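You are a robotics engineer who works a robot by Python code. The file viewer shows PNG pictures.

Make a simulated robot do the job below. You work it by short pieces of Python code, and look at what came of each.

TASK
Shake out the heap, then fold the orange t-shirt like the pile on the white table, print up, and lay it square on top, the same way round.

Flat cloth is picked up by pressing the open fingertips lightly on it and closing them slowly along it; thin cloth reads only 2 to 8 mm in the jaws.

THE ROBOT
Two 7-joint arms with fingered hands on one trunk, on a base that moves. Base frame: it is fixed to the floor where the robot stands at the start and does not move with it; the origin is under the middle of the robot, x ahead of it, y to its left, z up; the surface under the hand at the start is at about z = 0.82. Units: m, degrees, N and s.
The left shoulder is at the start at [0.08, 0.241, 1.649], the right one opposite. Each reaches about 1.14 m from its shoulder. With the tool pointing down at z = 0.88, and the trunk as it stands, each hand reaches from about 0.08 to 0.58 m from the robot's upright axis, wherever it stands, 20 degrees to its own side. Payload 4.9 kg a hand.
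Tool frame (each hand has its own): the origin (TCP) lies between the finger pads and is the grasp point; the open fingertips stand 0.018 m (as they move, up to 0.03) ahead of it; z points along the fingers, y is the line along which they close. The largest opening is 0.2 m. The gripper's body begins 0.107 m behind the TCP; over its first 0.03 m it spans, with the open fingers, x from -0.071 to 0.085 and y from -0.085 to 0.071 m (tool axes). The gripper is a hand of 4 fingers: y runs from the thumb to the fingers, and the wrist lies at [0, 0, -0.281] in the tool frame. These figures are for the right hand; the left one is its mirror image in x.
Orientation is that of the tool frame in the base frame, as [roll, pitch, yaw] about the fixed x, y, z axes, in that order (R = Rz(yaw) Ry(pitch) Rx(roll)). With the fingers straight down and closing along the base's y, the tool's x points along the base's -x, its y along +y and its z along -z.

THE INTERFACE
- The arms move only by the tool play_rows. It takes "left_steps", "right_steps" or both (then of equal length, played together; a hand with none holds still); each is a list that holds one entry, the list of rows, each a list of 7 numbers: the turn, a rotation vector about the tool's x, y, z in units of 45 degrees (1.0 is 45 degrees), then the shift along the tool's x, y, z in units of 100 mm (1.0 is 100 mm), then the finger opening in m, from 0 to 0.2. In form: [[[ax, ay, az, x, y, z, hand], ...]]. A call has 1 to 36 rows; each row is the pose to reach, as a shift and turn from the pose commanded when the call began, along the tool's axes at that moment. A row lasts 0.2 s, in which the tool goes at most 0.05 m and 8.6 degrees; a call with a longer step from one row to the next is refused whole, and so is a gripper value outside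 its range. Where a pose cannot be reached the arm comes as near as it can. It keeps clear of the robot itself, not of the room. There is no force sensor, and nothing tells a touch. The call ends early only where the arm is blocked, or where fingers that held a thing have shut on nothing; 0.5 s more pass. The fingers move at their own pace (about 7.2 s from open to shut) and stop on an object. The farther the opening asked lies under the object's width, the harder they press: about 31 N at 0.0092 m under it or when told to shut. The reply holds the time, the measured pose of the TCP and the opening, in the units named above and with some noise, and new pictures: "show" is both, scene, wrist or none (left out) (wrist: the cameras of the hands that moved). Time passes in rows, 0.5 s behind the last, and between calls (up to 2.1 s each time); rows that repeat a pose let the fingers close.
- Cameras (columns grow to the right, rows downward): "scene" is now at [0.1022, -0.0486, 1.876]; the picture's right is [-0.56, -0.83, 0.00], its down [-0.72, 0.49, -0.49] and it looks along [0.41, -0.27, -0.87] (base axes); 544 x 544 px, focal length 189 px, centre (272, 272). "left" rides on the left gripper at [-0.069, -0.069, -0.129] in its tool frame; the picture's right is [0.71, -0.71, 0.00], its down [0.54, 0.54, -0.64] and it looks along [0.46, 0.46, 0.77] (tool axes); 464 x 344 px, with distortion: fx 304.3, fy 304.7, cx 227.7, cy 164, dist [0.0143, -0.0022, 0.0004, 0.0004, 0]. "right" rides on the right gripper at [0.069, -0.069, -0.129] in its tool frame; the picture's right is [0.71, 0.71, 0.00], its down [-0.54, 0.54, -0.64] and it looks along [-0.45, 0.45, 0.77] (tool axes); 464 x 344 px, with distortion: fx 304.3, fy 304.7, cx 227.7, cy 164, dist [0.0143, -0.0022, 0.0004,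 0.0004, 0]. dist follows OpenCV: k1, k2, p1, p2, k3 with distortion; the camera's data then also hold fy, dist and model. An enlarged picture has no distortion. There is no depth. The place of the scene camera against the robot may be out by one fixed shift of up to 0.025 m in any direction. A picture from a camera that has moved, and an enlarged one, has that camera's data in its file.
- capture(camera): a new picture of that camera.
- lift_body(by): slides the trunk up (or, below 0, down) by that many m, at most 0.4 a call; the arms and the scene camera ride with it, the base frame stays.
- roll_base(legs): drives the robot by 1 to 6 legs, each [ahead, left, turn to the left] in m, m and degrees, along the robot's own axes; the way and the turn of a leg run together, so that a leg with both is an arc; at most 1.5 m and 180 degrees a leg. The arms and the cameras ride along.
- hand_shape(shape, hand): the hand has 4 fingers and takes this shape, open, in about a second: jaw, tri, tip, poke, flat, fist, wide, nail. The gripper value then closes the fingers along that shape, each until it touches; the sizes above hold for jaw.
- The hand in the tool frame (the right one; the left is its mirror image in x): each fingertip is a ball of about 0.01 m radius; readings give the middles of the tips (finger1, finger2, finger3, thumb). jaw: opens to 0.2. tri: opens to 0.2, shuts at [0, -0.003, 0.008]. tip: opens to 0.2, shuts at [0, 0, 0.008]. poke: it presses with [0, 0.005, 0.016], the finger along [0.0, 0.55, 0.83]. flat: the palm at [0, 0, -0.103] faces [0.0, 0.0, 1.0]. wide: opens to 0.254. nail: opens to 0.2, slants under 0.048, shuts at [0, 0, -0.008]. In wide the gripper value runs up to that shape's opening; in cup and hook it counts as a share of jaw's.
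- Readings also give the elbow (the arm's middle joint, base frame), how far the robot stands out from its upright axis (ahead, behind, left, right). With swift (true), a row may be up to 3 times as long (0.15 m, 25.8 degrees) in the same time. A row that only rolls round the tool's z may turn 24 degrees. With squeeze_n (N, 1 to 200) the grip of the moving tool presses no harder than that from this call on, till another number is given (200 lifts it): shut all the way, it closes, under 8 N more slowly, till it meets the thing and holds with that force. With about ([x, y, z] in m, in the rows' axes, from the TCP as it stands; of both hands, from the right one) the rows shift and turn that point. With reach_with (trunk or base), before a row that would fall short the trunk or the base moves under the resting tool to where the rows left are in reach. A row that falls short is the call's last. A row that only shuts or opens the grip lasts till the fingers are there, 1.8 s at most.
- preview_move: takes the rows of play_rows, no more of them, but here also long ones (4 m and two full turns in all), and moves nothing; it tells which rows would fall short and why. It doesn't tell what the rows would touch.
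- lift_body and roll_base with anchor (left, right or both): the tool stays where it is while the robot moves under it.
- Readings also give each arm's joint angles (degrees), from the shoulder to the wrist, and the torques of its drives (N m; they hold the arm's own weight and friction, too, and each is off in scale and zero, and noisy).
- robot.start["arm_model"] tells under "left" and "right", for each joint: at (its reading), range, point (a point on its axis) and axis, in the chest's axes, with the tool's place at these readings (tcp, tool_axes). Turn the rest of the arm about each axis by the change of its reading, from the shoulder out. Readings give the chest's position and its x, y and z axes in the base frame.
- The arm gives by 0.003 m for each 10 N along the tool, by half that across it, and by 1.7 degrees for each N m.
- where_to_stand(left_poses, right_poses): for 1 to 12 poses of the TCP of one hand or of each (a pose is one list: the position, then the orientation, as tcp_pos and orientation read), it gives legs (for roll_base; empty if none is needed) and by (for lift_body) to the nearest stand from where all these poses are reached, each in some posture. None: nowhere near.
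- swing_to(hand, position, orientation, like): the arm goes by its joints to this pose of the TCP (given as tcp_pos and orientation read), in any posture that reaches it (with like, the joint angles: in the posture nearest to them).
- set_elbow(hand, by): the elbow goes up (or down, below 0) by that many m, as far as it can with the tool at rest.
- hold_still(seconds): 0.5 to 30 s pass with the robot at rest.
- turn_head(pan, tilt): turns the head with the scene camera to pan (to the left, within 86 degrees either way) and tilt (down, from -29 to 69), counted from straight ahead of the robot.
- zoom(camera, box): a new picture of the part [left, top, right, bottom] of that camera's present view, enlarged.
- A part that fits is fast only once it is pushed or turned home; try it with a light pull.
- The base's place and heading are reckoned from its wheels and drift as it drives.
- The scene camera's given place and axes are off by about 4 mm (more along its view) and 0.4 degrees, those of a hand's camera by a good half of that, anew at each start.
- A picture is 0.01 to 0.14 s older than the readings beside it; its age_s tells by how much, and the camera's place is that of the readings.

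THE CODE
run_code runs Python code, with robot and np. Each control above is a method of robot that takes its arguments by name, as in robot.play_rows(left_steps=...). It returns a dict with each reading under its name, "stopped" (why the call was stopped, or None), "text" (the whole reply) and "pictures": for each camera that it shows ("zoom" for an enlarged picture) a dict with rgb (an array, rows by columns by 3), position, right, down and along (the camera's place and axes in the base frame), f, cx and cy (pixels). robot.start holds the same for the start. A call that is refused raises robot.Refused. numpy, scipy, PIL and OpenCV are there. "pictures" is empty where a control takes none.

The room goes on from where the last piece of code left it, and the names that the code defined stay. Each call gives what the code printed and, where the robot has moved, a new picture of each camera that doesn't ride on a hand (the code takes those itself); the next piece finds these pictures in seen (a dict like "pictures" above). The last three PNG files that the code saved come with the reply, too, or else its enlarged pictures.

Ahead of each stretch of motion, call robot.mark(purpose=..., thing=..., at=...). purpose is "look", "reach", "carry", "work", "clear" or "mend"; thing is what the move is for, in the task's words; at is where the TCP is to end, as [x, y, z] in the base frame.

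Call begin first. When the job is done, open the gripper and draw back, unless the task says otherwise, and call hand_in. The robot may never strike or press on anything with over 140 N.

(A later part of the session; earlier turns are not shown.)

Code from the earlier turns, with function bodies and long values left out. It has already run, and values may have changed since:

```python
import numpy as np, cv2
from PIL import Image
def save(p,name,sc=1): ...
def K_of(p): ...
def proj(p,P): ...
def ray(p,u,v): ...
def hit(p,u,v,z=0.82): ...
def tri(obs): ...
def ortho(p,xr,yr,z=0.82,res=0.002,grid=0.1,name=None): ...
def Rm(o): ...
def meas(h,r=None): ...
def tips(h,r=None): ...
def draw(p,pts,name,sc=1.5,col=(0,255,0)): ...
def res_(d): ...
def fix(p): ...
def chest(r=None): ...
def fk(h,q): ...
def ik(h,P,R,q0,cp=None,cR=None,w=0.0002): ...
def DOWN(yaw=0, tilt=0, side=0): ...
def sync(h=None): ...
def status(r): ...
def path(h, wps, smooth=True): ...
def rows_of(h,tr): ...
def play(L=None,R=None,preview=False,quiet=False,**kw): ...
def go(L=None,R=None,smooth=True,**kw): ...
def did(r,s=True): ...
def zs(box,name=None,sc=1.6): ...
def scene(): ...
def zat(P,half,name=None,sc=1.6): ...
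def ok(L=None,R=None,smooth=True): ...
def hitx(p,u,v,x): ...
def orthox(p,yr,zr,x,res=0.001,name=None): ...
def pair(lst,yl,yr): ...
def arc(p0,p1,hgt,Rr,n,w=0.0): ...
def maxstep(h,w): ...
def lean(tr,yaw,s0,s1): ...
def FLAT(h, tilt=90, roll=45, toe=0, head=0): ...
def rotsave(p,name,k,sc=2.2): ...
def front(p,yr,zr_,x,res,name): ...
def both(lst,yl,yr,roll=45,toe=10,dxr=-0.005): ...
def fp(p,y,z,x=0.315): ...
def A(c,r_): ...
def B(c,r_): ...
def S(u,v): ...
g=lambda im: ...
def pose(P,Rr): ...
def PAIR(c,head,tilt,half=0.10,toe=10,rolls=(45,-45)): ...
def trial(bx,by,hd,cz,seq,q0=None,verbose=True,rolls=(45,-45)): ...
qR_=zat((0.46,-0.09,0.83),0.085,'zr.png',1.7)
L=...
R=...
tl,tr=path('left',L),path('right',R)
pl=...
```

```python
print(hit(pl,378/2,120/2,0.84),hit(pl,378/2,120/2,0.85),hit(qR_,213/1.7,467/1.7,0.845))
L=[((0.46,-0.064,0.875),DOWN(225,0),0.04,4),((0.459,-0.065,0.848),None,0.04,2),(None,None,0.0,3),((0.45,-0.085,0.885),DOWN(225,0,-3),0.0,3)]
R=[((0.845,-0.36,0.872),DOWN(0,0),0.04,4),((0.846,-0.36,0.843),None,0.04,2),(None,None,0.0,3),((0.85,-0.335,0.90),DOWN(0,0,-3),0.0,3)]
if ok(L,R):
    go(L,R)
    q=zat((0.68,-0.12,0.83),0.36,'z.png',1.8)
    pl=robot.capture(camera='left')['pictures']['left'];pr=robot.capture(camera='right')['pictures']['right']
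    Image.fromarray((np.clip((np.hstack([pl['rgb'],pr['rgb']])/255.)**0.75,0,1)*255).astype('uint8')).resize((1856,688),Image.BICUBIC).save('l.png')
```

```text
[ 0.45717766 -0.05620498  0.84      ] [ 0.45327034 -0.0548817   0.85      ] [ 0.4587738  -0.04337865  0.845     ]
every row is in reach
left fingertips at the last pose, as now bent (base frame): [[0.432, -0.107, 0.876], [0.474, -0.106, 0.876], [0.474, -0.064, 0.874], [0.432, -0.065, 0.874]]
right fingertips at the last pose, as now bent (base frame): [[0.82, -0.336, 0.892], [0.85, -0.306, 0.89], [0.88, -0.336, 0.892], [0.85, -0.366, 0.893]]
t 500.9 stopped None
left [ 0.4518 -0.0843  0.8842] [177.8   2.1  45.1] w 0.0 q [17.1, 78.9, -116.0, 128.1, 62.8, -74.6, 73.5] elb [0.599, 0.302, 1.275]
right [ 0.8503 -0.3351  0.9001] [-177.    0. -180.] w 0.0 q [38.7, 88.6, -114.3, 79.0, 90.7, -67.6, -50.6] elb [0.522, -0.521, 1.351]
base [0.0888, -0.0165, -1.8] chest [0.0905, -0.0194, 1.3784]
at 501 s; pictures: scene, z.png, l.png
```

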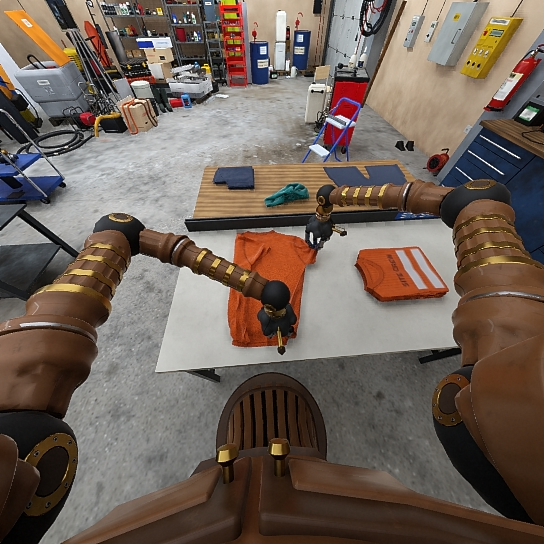

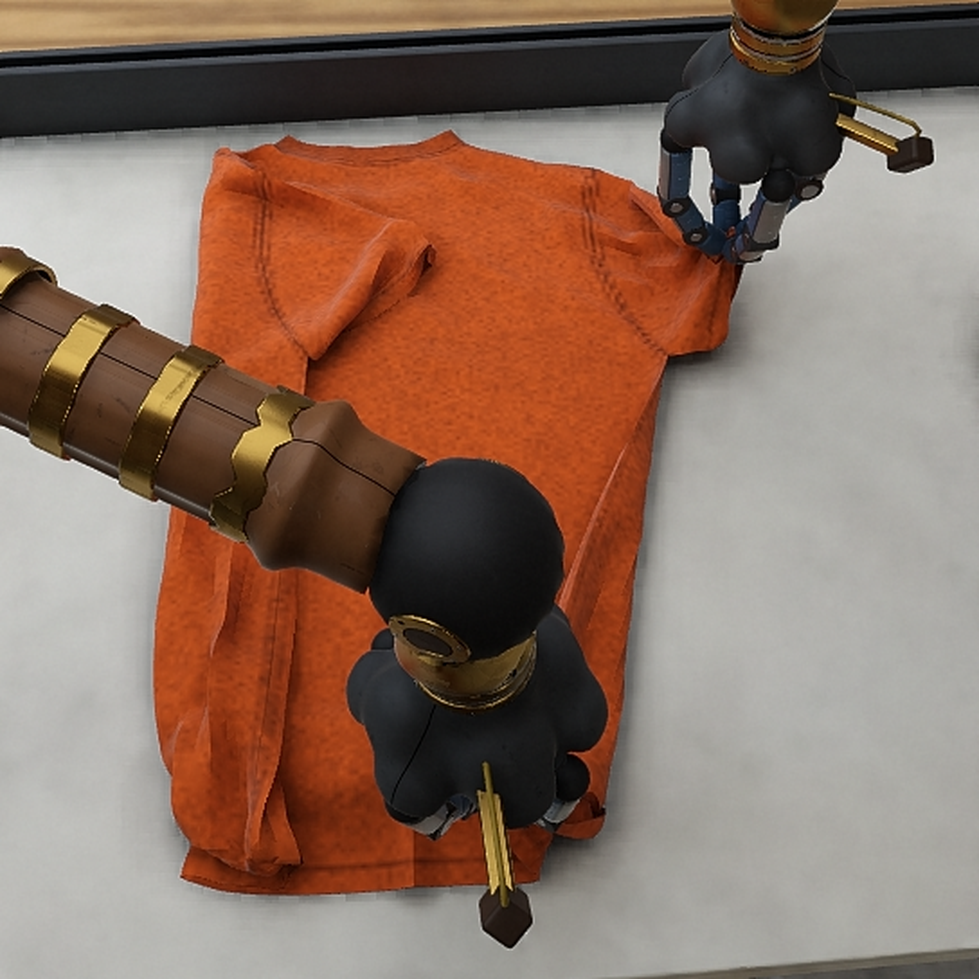

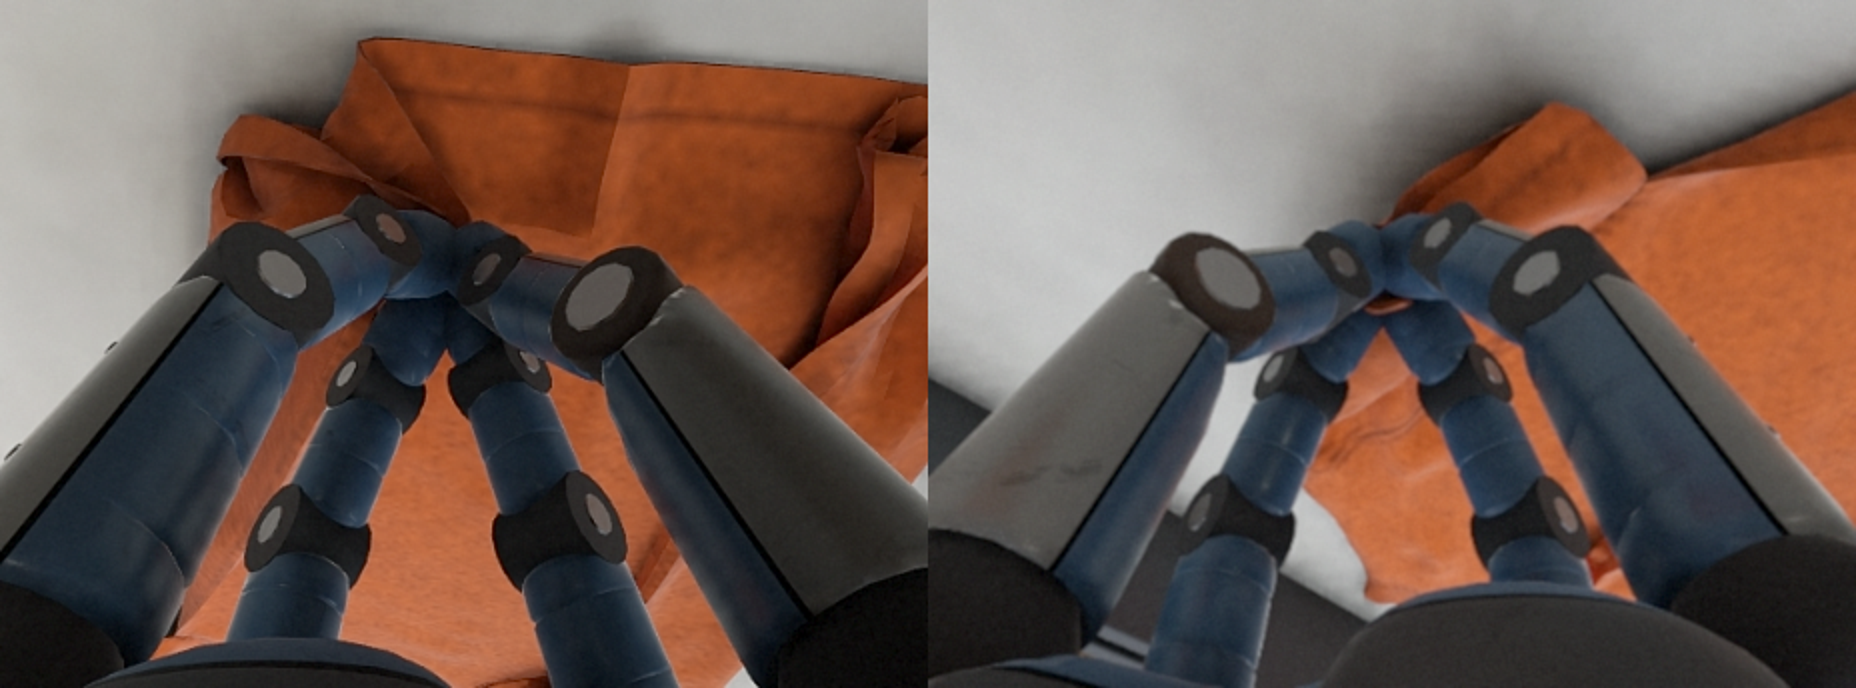

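```python
L2=[((0.432,-0.10,0.90),DOWN(225,0,-12),0.0,4),((0.418,-0.08,0.888),DOWN(225,0,-22),0.0,4),((0.414,-0.066,0.864),DOWN(225,0,-28),0.0,4)]
R2=[((0.86,-0.215,0.985),DOWN(0,0,-12),0.0,4),((0.868,-0.10,0.95),DOWN(0,0,-22),0.0,4),((0.872,-0.042,0.876),DOWN(0,0,-28),0.0,4)]
print(maxstep('right',R2))
if ok(L2,R2):
    robot.mark(purpose='work',thing='orange t-shirt',at=[0.872,-0.042,0.876])
    go(L2,R2)
    q=zat((0.72,-0.05,0.83),0.42,'z.png',1.8)
    ortho(q,(0.3,1.1),(-0.35,0.25),z=0.828,res=0.0008,grid=0.05,name='o.png')
    pl=robot.capture(camera='left')['pictures']['left'];pr=robot.capture(camera='right')['pictures']['right']
    a=ortho(pr,(0.75,1.1),(-0.27,0.13),z=0.836,res=0.0006,grid=0.025);a=(np.clip((a/255.)**0.7,0,1)*255).astype('uint8');Image.fromarray(a).save('r.png')
```

```text
0.045492224781206035
every row is in reach
left fingertips at the last pose, as now bent (base frame): [[0.408, -0.076, 0.858], [0.426, -0.078, 0.857], [0.424, -0.068, 0.85], [0.411, -0.066, 0.851]]
right fingertips at the last pose, as now bent (base frame): [[0.862, -0.046, 0.868], [0.872, -0.034, 0.862], [0.885, -0.046, 0.867], [0.872, -0.053, 0.872]]
t 504.6 stopped None
left [ 0.4168 -0.0655  0.8621] [159.6  19.5  41.4] w 0.0 q [39.5, 72.0, -129.5, 137.1, 36.9, -53.4, 69.3] elb [0.519, 0.452, 1.216]
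right [ 0.873  -0.0421  0.8757] [-1.518e+02  1.000e-01 -1.799e+02] w 0.0 q [-8.9, 81.7, -118.8, 43.1, 87.7, -86.4, -36.4] elb [0.589, -0.169, 1.295]
base [0.0888, -0.0165, -1.8] chest [0.0904, -0.0164, 1.3788]
at 505 s; pictures: scene, z.png, o.png, r.png
```

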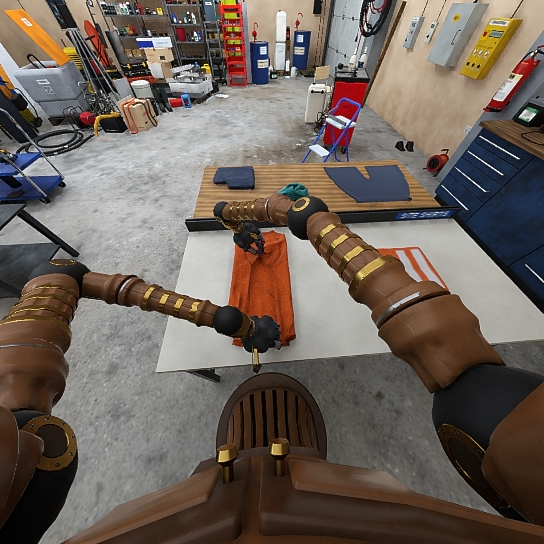

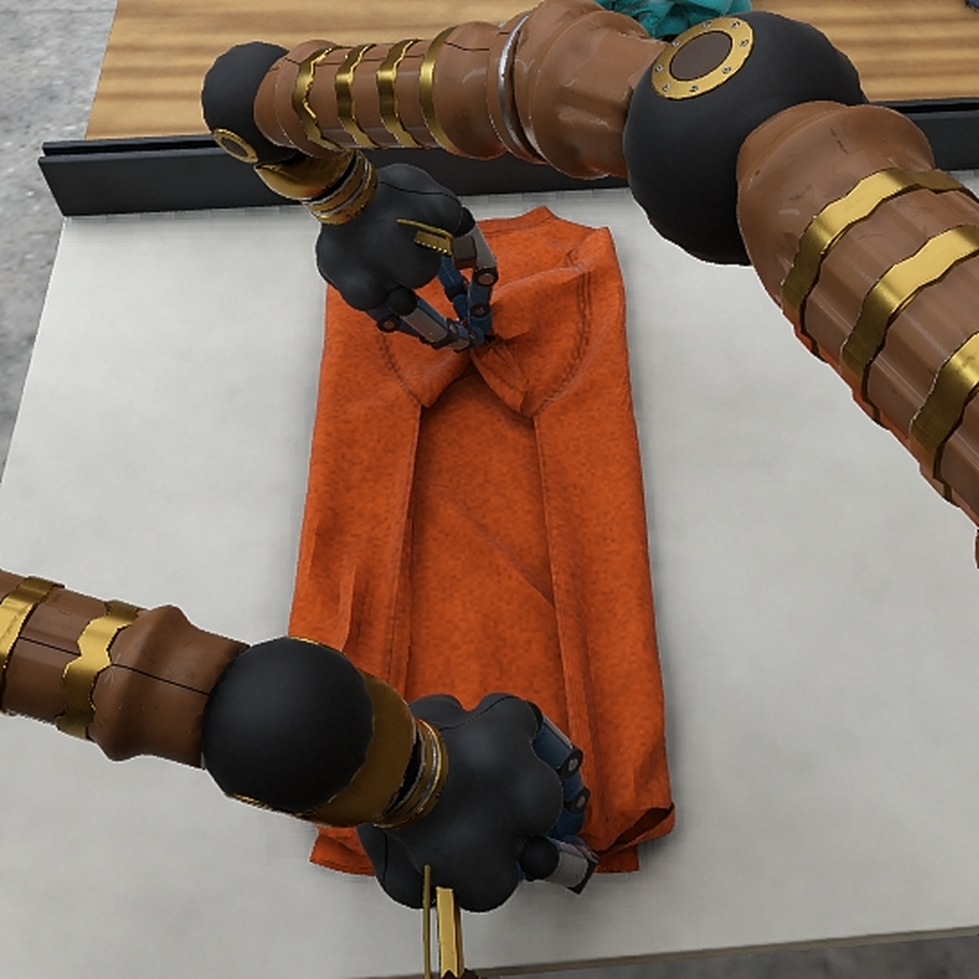

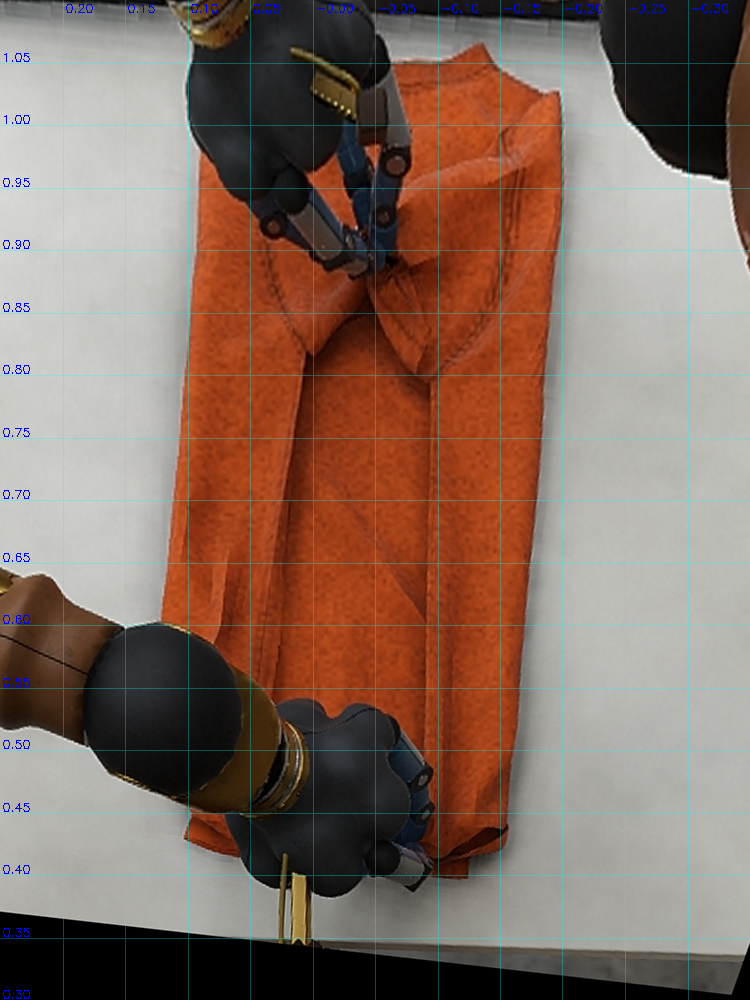

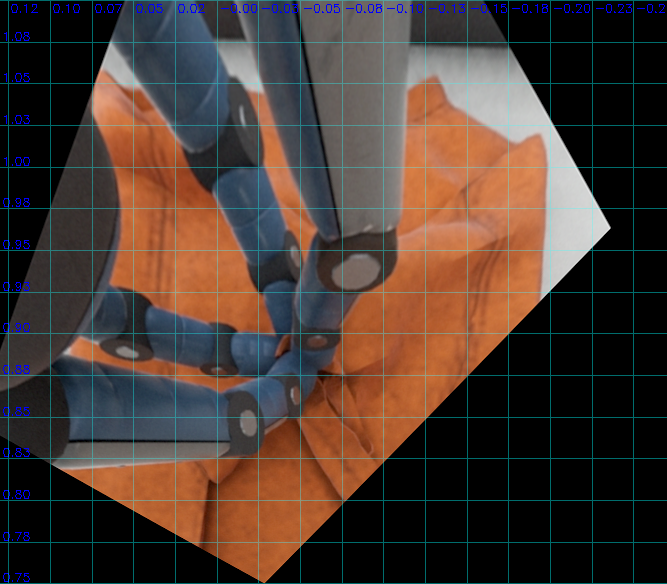

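```python
L=[((0.414,-0.042,0.863),None,0.0,4),((0.414,-0.036,0.864),None,0.03,3),((0.418,-0.028,0.905),DOWN(225,0,-18),0.04,3),((0.47,0.10,0.94),DOWN(205,0,0),0.04,6)]
R=[((0.874,-0.017,0.874),DOWN(0,0,-28),0.0,4),((0.874,-0.010,0.877),None,0.03,3),((0.872,-0.006,0.92),DOWN(0,0,-18),0.04,3),((0.85,-0.14,0.935),DOWN(-10,0,0),0.045,6)]
print(maxstep('left',L),maxstep('right',R))
if ok(L,R):
    go(L,R)
    q=zat((0.72,-0.05,0.83),0.42,'z.png',1.8)
    ortho(q,(0.3,1.1),(-0.35,0.25),z=0.828,res=0.0008,grid=0.05,name='o.png')
    pl=robot.capture(camera='left')['pictures']['left'];pr=robot.capture(camera='right')['pictures']['right']
    Image.fromarray((np.clip((np.hstack([pl['rgb'],pr['rgb']])/255.)**0.75,0,1)*255).astype('uint8')).resize((1856,688),Image.BICUBIC).save('l.png')
```

```text
0.03488409061916199 0.036796269269563656
every row is in reach
left fingertips at the last pose, as now bent (base frame): [[0.462, 0.096, 0.929], [0.479, 0.09, 0.928], [0.481, 0.102, 0.926], [0.469, 0.107, 0.928]]
right fingertips at the last pose, as now bent (base frame): [[0.841, -0.137, 0.926], [0.853, -0.126, 0.927], [0.863, -0.141, 0.926], [0.849, -0.148, 0.926]]
t 508.9 stopped None
left [0.4724 0.0996 0.9386] [ 1.799e+02 -1.000e-01  2.510e+01] w 0.0391 q [36.2, 99.9, -124.6, 142.5, 66.9, -61.7, 45.9] elb [0.555, 0.446, 1.432]
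right [ 0.8499 -0.141   0.9353] [-179.8    0.   170.2] w 0.0456 q [24.7, 89.4, -110.3, 79.3, 93.0, -70.0, -27.5] elb [0.575, -0.424, 1.359]
base [0.0888, -0.0164, -1.9] chest [0.0904, -0.0176, 1.3783]
at 509 s; pictures: scene, z.png, o.png, l.png
```

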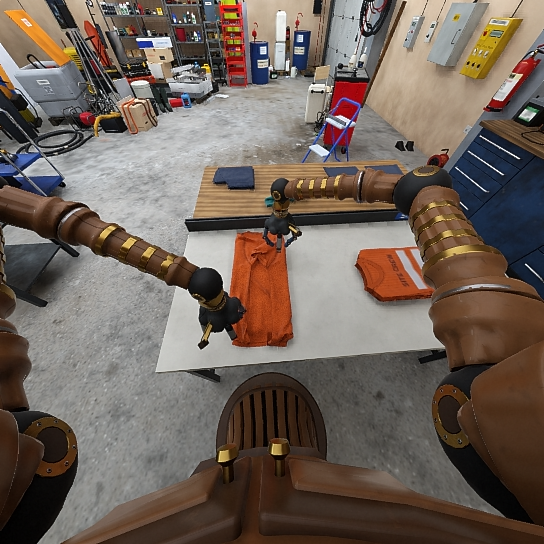

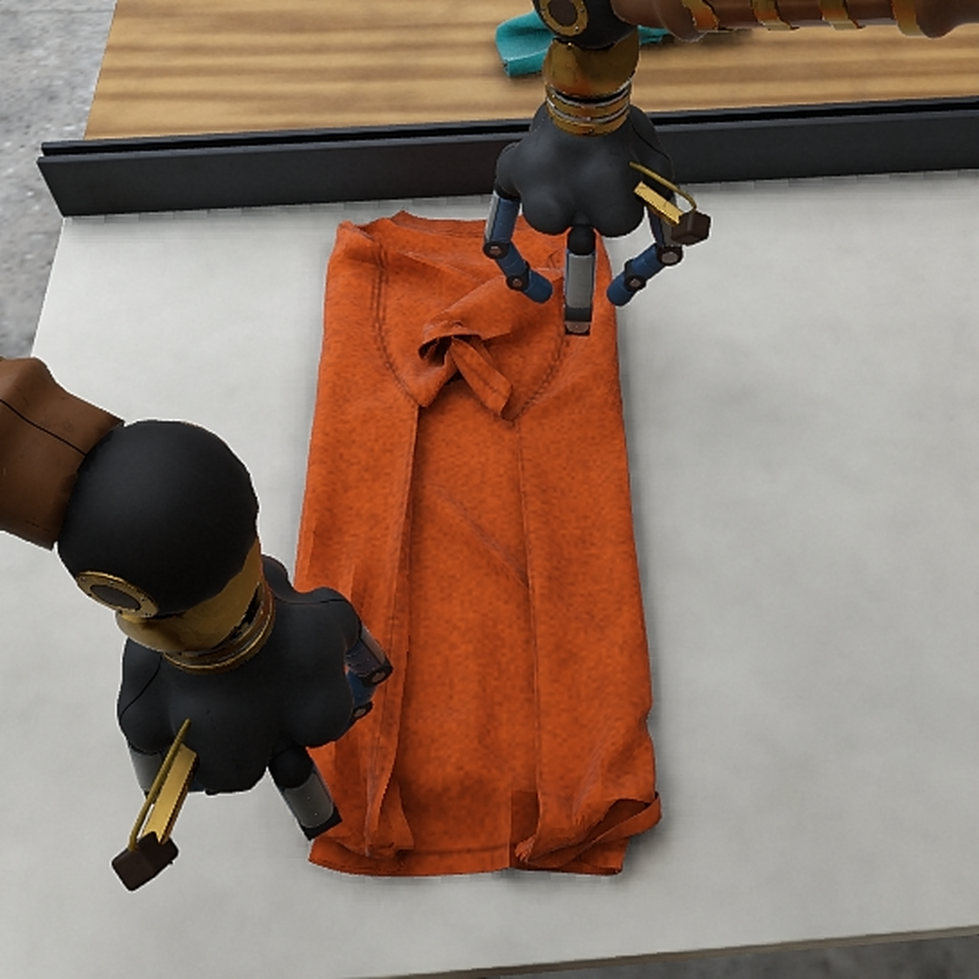

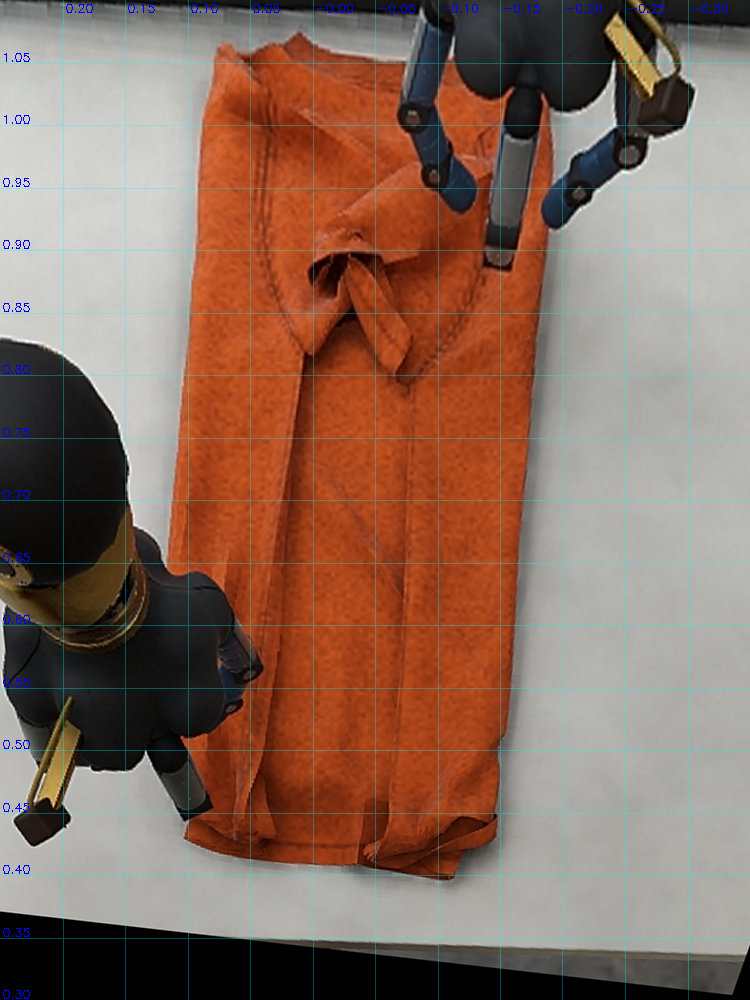

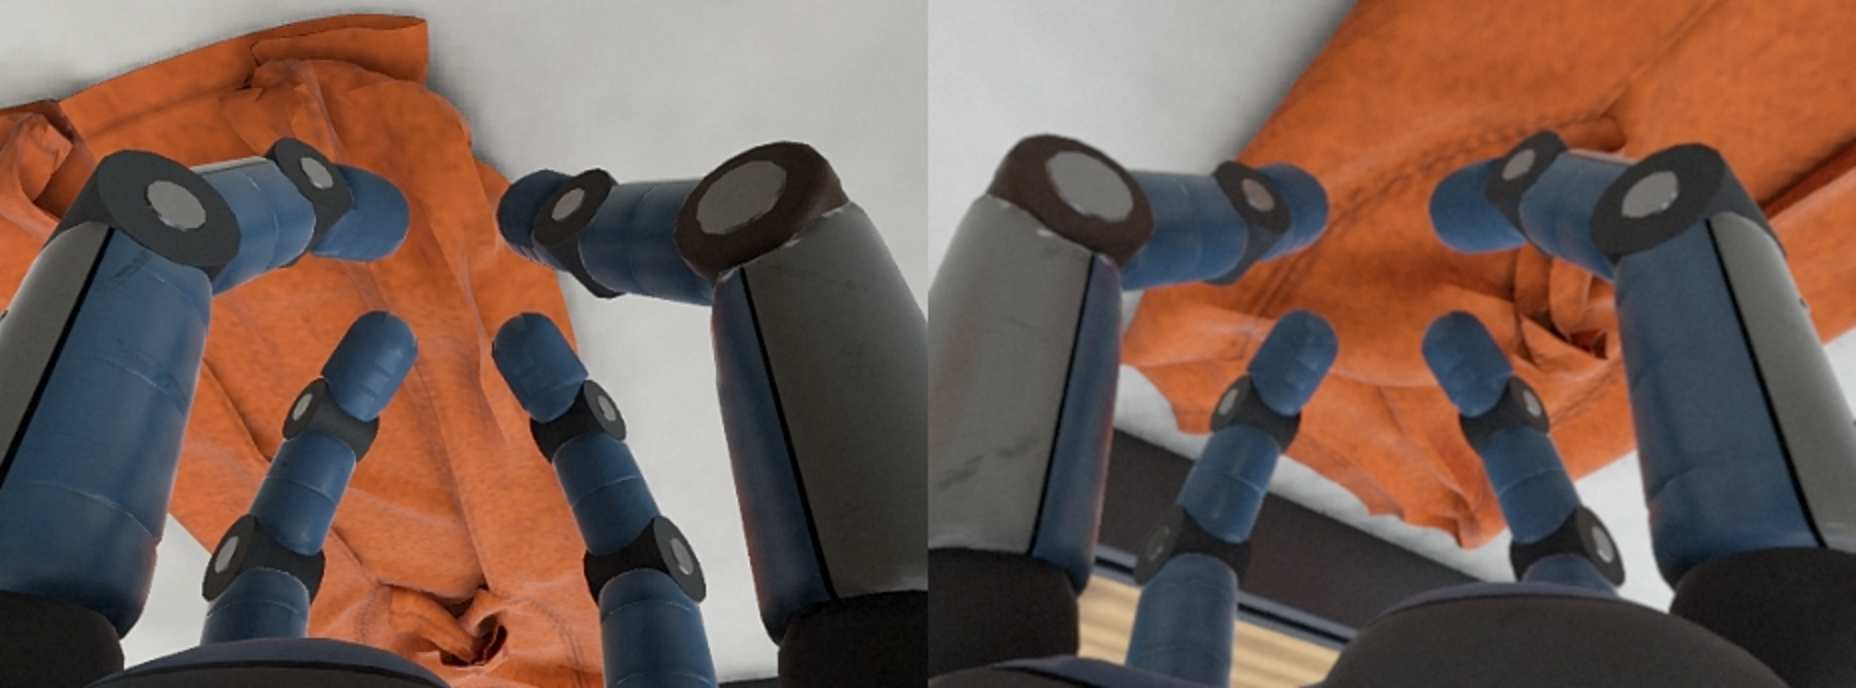

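```python
qA=zat((0.88,-0.04,0.84),0.11,'z.png',1.8)
zl=robot.zoom(camera='left',box=[170,270,290,344])['pictures']['zoom'];zr=robot.zoom(camera='right',box=[220,100,360,220])['pictures']['zoom']
Image.fromarray((np.clip((np.hstack([zl['rgb'],zr['rgb']])/255.)**0.7,0,1)*255).astype('uint8')).resize((1856,696),Image.BICUBIC).save('l.png')
```

```text
at 509 s; pictures: z.png, l.png
```

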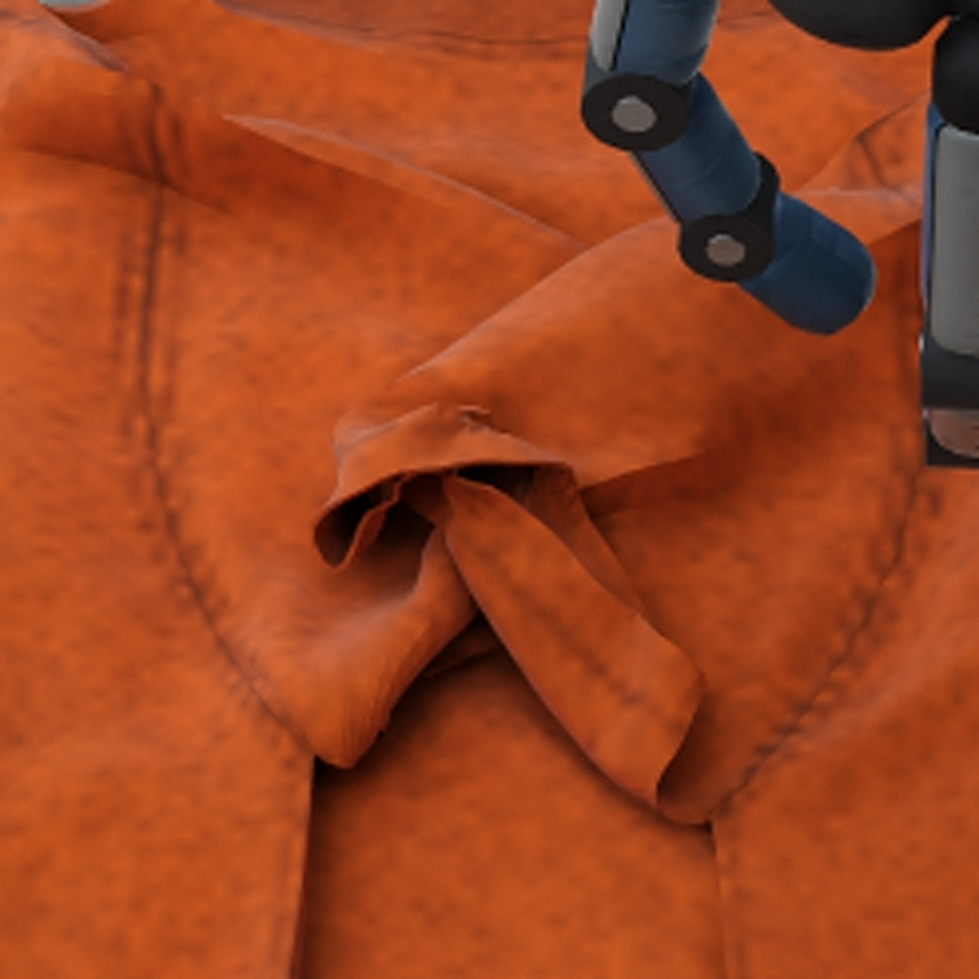

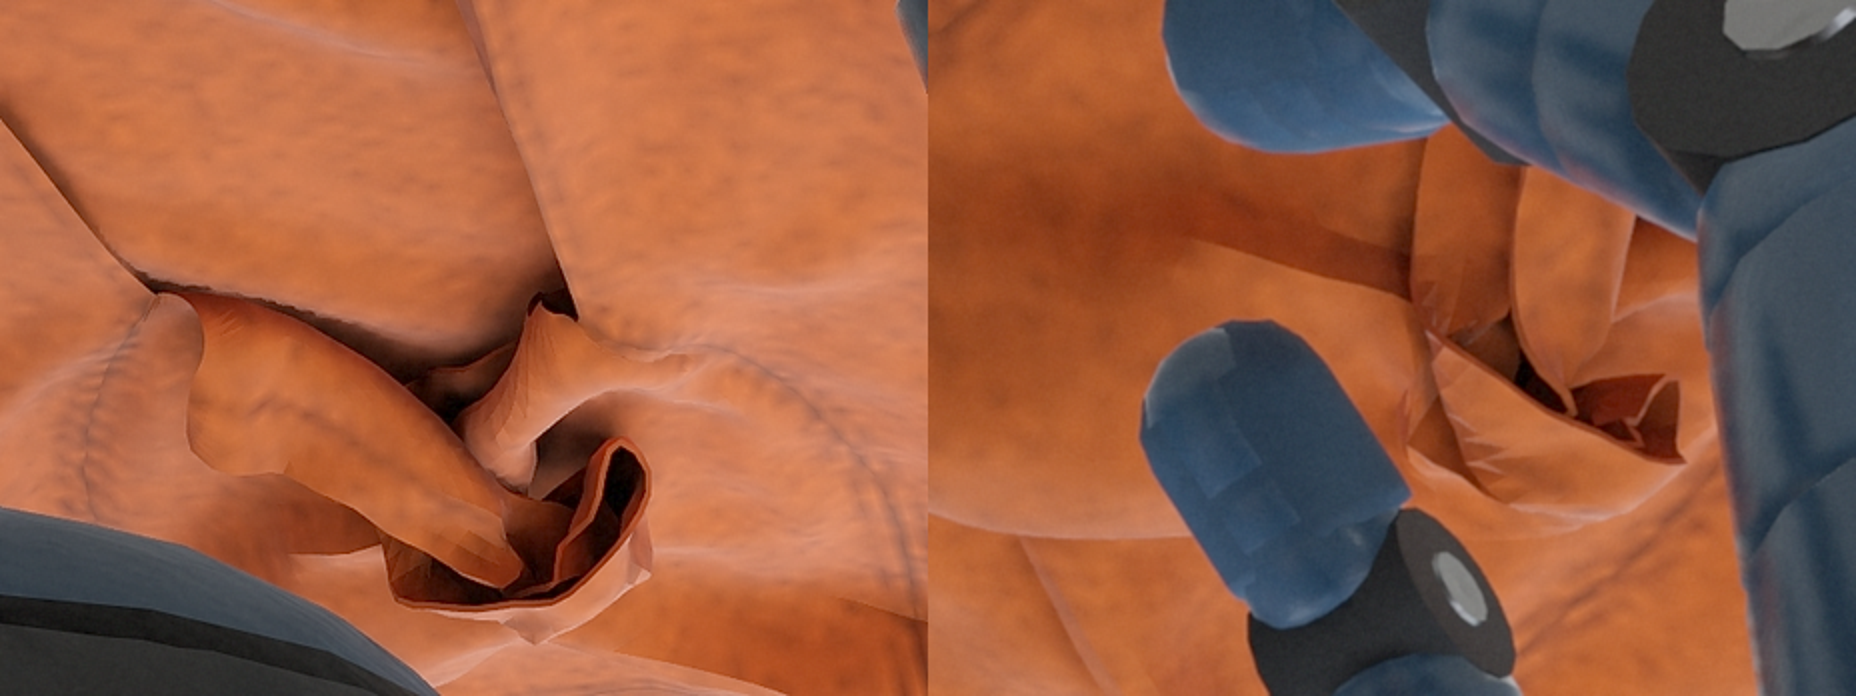

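```python
for nm,a,b,c in [('corner',(570,465),(397,598),(1428,330)),('tip',(445,478),(515,585),(1572,412)),('low',(338,567),(622,440),None),('pitR',(712,822),(158,293),None),('pitL',(315,758),(578,318),None),('cuffLow',(703,682),(190,445),None),('lsl',(348,768),(540,300),None)]:
    o=[(qA,a[0]/1.8,a[1]/1.8),(zl,b[0]/2,b[1]/2)]
    if c: o.append((zr,(c[0]-928)/2,c[1]/2))
    P,e=tri(o);print(nm,np.round(P,3),np.round(e,4))
```

```text
corner [ 0.868 -0.056  0.863] [0.0024 0.0033 0.002 ]
tip [ 0.866 -0.028  0.865] [0.0025 0.0031 0.0019]
low [ 0.857 -0.002  0.846] [0.0013 0.0013]
pitR [ 0.788 -0.077  0.834] [0.0016 0.0016]
pitL [0.805 0.006 0.846] [0.001 0.001]
cuffLow [ 0.809 -0.077  0.855] [0.0015 0.0015]
lsl [ 0.805 -0.001  0.841] [0.0006 0.0006]
at 509 s; pictures: none, as the robot has not moved
```

```python
R=[((0.845,-0.115,0.872),DOWN(-40,0),0.04,4),((0.842,-0.06,0.865),None,0.04,3),((0.835,0.035,0.864),None,0.04,5),((0.82,0.035,0.915),None,0.04,3),((0.64,-0.12,0.94),DOWN(-20,0),0.05,7),((0.46,-0.16,0.91),DOWN(-4,0),0.05,6)]
L=[((0.47,0.13,0.925),DOWN(190,0),0.05,20),((0.46,0.11,0.91),DOWN(176,0),0.05,8)]
tl,tr=path('left',L),path('right',R);print(maxstep('left',L),maxstep('right',R),np.round([np.linalg.norm(a[0][:2]-b[0][:2]) for a,b in zip(tl,tr)],2))
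if ok(L,R):
    robot.mark(purpose='work',thing='orange t-shirt',at=[0.46,-0.16,0.91])
    go(L,R)
    q=zat((0.72,-0.05,0.83),0.42,'z.png',1.8)
    ortho(q,(0.3,1.1),(-0.35,0.25),z=0.828,res=0.0008,grid=0.05,name='o.png')
    pl=robot.capture(camera='left')['pictures']['left'];pr=robot.capture(camera='right')['pictures']['right']
    Image.fromarray((np.clip((np.hstack([pl['rgb'],pr['rgb']])/255.)**0.75,0,1)*255).astype('uint8')).resize((1856,688),Image.BICUBIC).save('l.png')
```

```text
0.004573086517727382 0.0435092148480834 [0.45 0.45 0.44 0.44 0.43 0.42 0.41 0.4  0.39 0.39 0.38 0.38 0.37 0.37
 0.36 0.35 0.34 0.33 0.32 0.31 0.31 0.3  0.29 0.29 0.28 0.28 0.27 0.27]
every row is in reach
left fingertips at the last pose, as now bent (base frame): [[0.434, 0.112, 0.9], [0.461, 0.081, 0.9], [0.493, 0.108, 0.9], [0.465, 0.14, 0.9]]
right fingertips at the last pose, as now bent (base frame): [[0.428, -0.158, 0.901], [0.463, -0.128, 0.901], [0.492, -0.162, 0.901], [0.458, -0.192, 0.901]]
t 515.6 stopped None
left [0.4625 0.11   0.9081] [-180.    0.   -4.] w 0.0489 q [32.9, 100.7, -132.3, 141.6, 60.8, -56.3, 21.1] elb [0.566, 0.426, 1.437]
right [ 0.4598 -0.1597  0.9096] [179.9   0.  175.8] w 0.0493 q [38.9, 92.5, -126.0, 140.9, 61.8, -66.2, 19.9] elb [0.519, -0.526, 1.376]
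base [0.0888, -0.0165, -1.8] chest [0.0892, -0.018, 1.381]
at 516 s; pictures: scene, z.png, o.png, l.png
```

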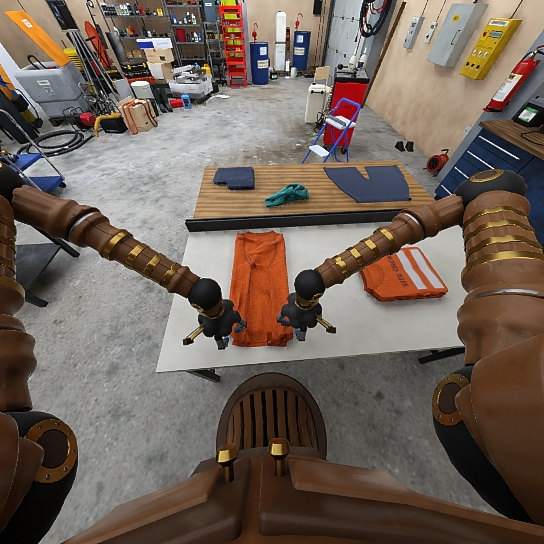

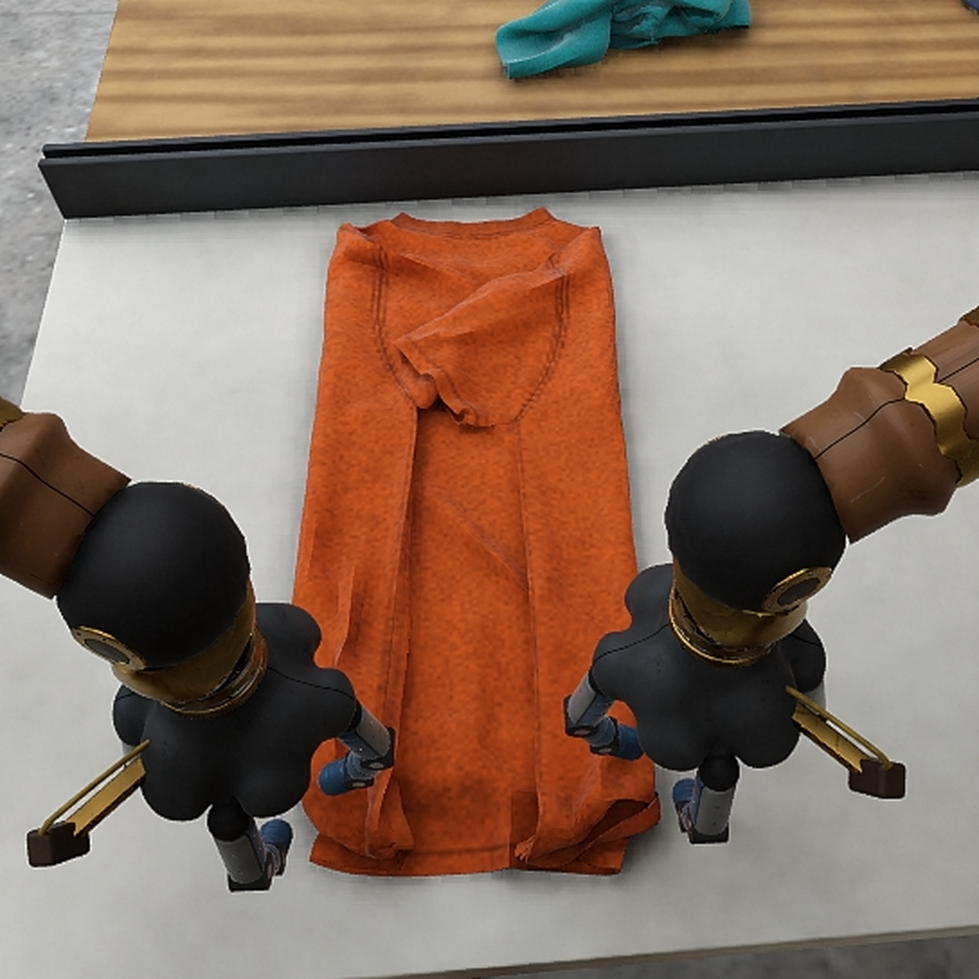

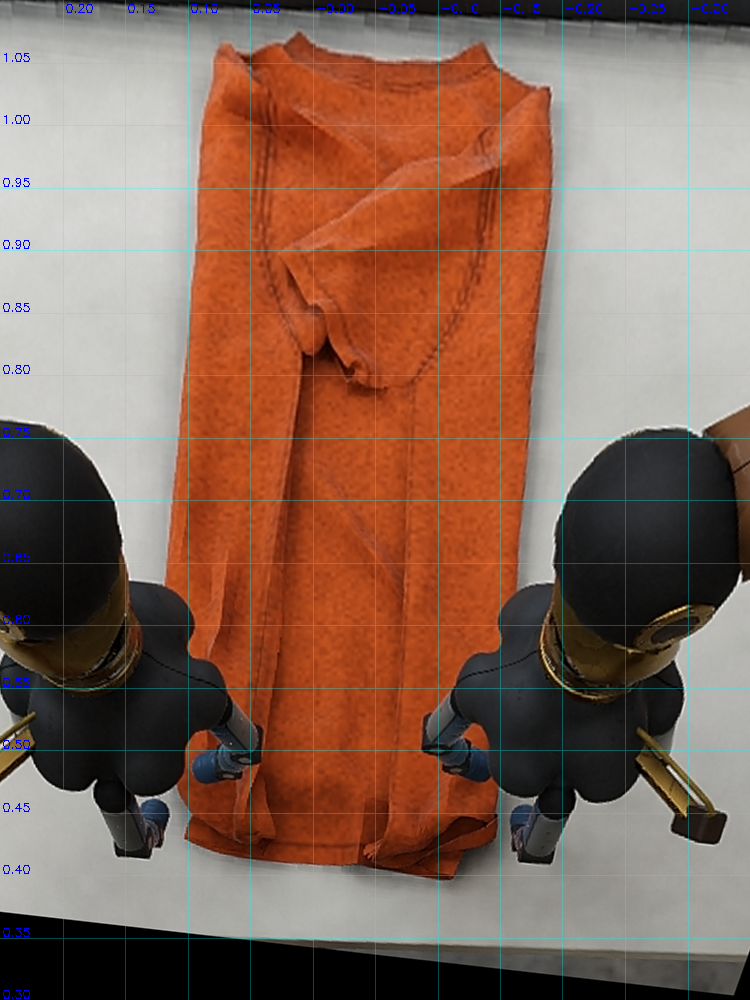

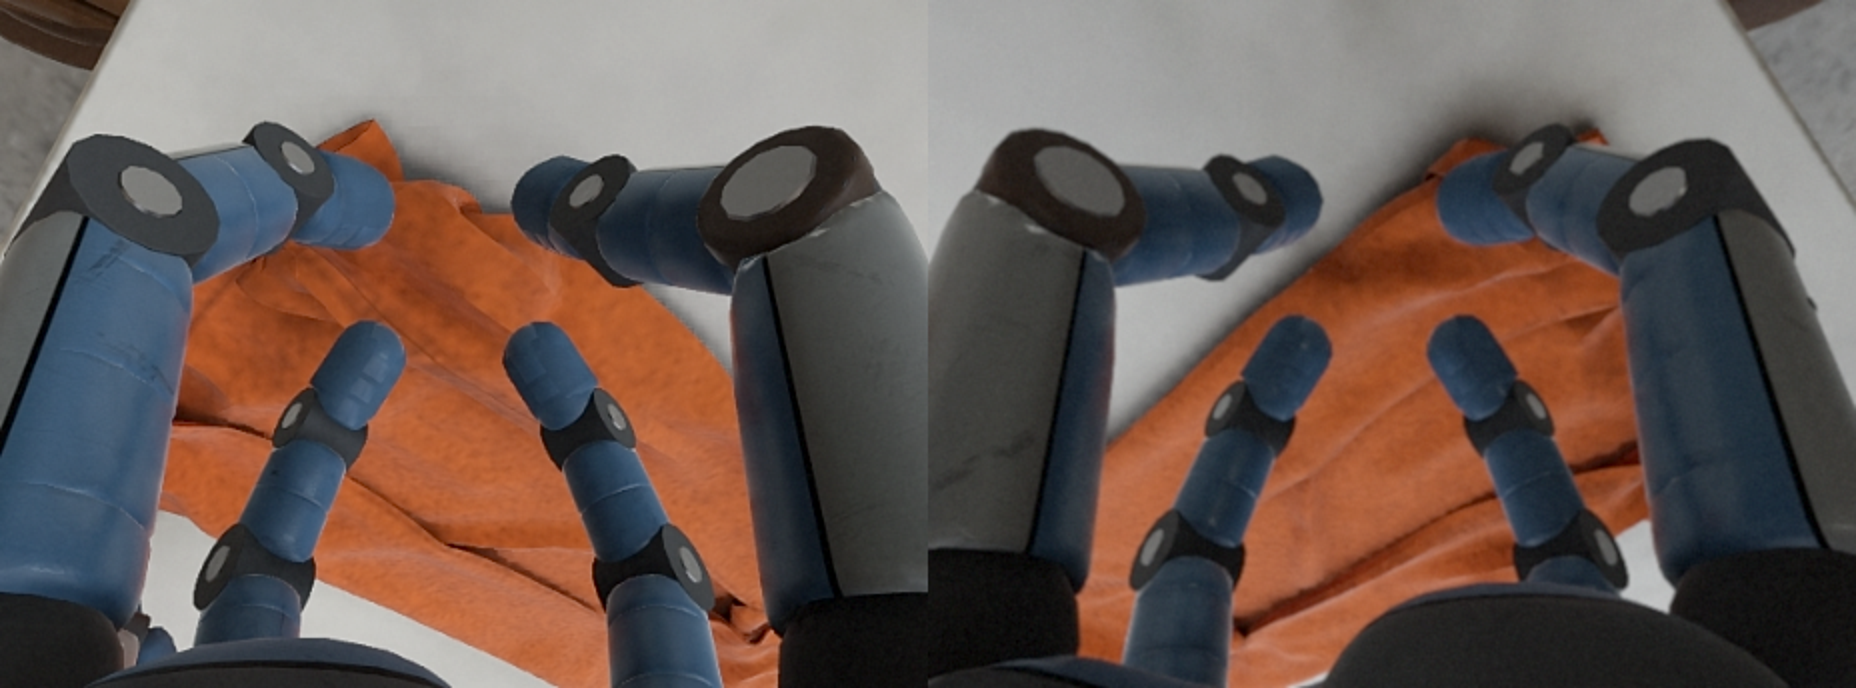

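```python
L=[((0.454,0.081,0.872),DOWN(176,0),0.05,3),((0.454,0.08,0.842),None,0.05,2),(None,None,0.0,3),((0.435,0.081,0.862),None,0.0,3),((0.385,0.085,0.866),None,0.0,4)]
R=[((0.432,-0.119,0.872),DOWN(-4,0),0.05,3),((0.432,-0.118,0.842),None,0.05,2),(None,None,0.0,3),((0.415,-0.117,0.862),None,0.0,3),((0.368,-0.113,0.866),None,0.0,4)]
if ok(L,R):
    robot.mark(purpose='reach',thing='orange t-shirt',at=[0.454,0.08,0.842])
    go(L,R)
    q=zat((0.68,-0.03,0.83),0.42,'z.png',1.8)
    ortho(q,(0.3,1.1),(-0.35,0.25),z=0.828,res=0.0008,grid=0.05,name='o.png')
    pl=robot.capture(camera='left')['pictures']['left'];pr=robot.capture(camera='right')['pictures']['right']
    Image.fromarray((np.clip((np.hstack([pl['rgb'],pr['rgb']])/255.)**0.75,0,1)*255).astype('uint8')).resize((1856,688),Image.BICUBIC).save('l.png')
```

```text
every row is in reach
left fingertips at the last pose, as now bent (base frame): [[0.354, 0.087, 0.856], [0.385, 0.051, 0.856], [0.423, 0.083, 0.856], [0.39, 0.119, 0.856]]
right fingertips at the last pose, as now bent (base frame): [[0.334, -0.111, 0.857], [0.371, -0.079, 0.857], [0.403, -0.116, 0.857], [0.366, -0.148, 0.857]]
t 521.6 stopped None
left [0.3879 0.0845 0.8645] [-180.    0.   -4.] w 0.0083 q [27.3, 89.3, -136.9, 144.4, 48.5, -65.6, 34.4] elb [0.585, 0.39, 1.343]
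right [ 0.3683 -0.1125  0.8654] [179.9   0.  175.9] w 0.0 q [30.1, 80.3, -132.0, 144.4, 48.8, -75.8, 36.0] elb [0.544, -0.464, 1.276]
base [0.0887, -0.0165, -1.8] chest [0.0889, -0.0179, 1.3784]
at 522 s; pictures: scene, z.png, o.png, l.png
```

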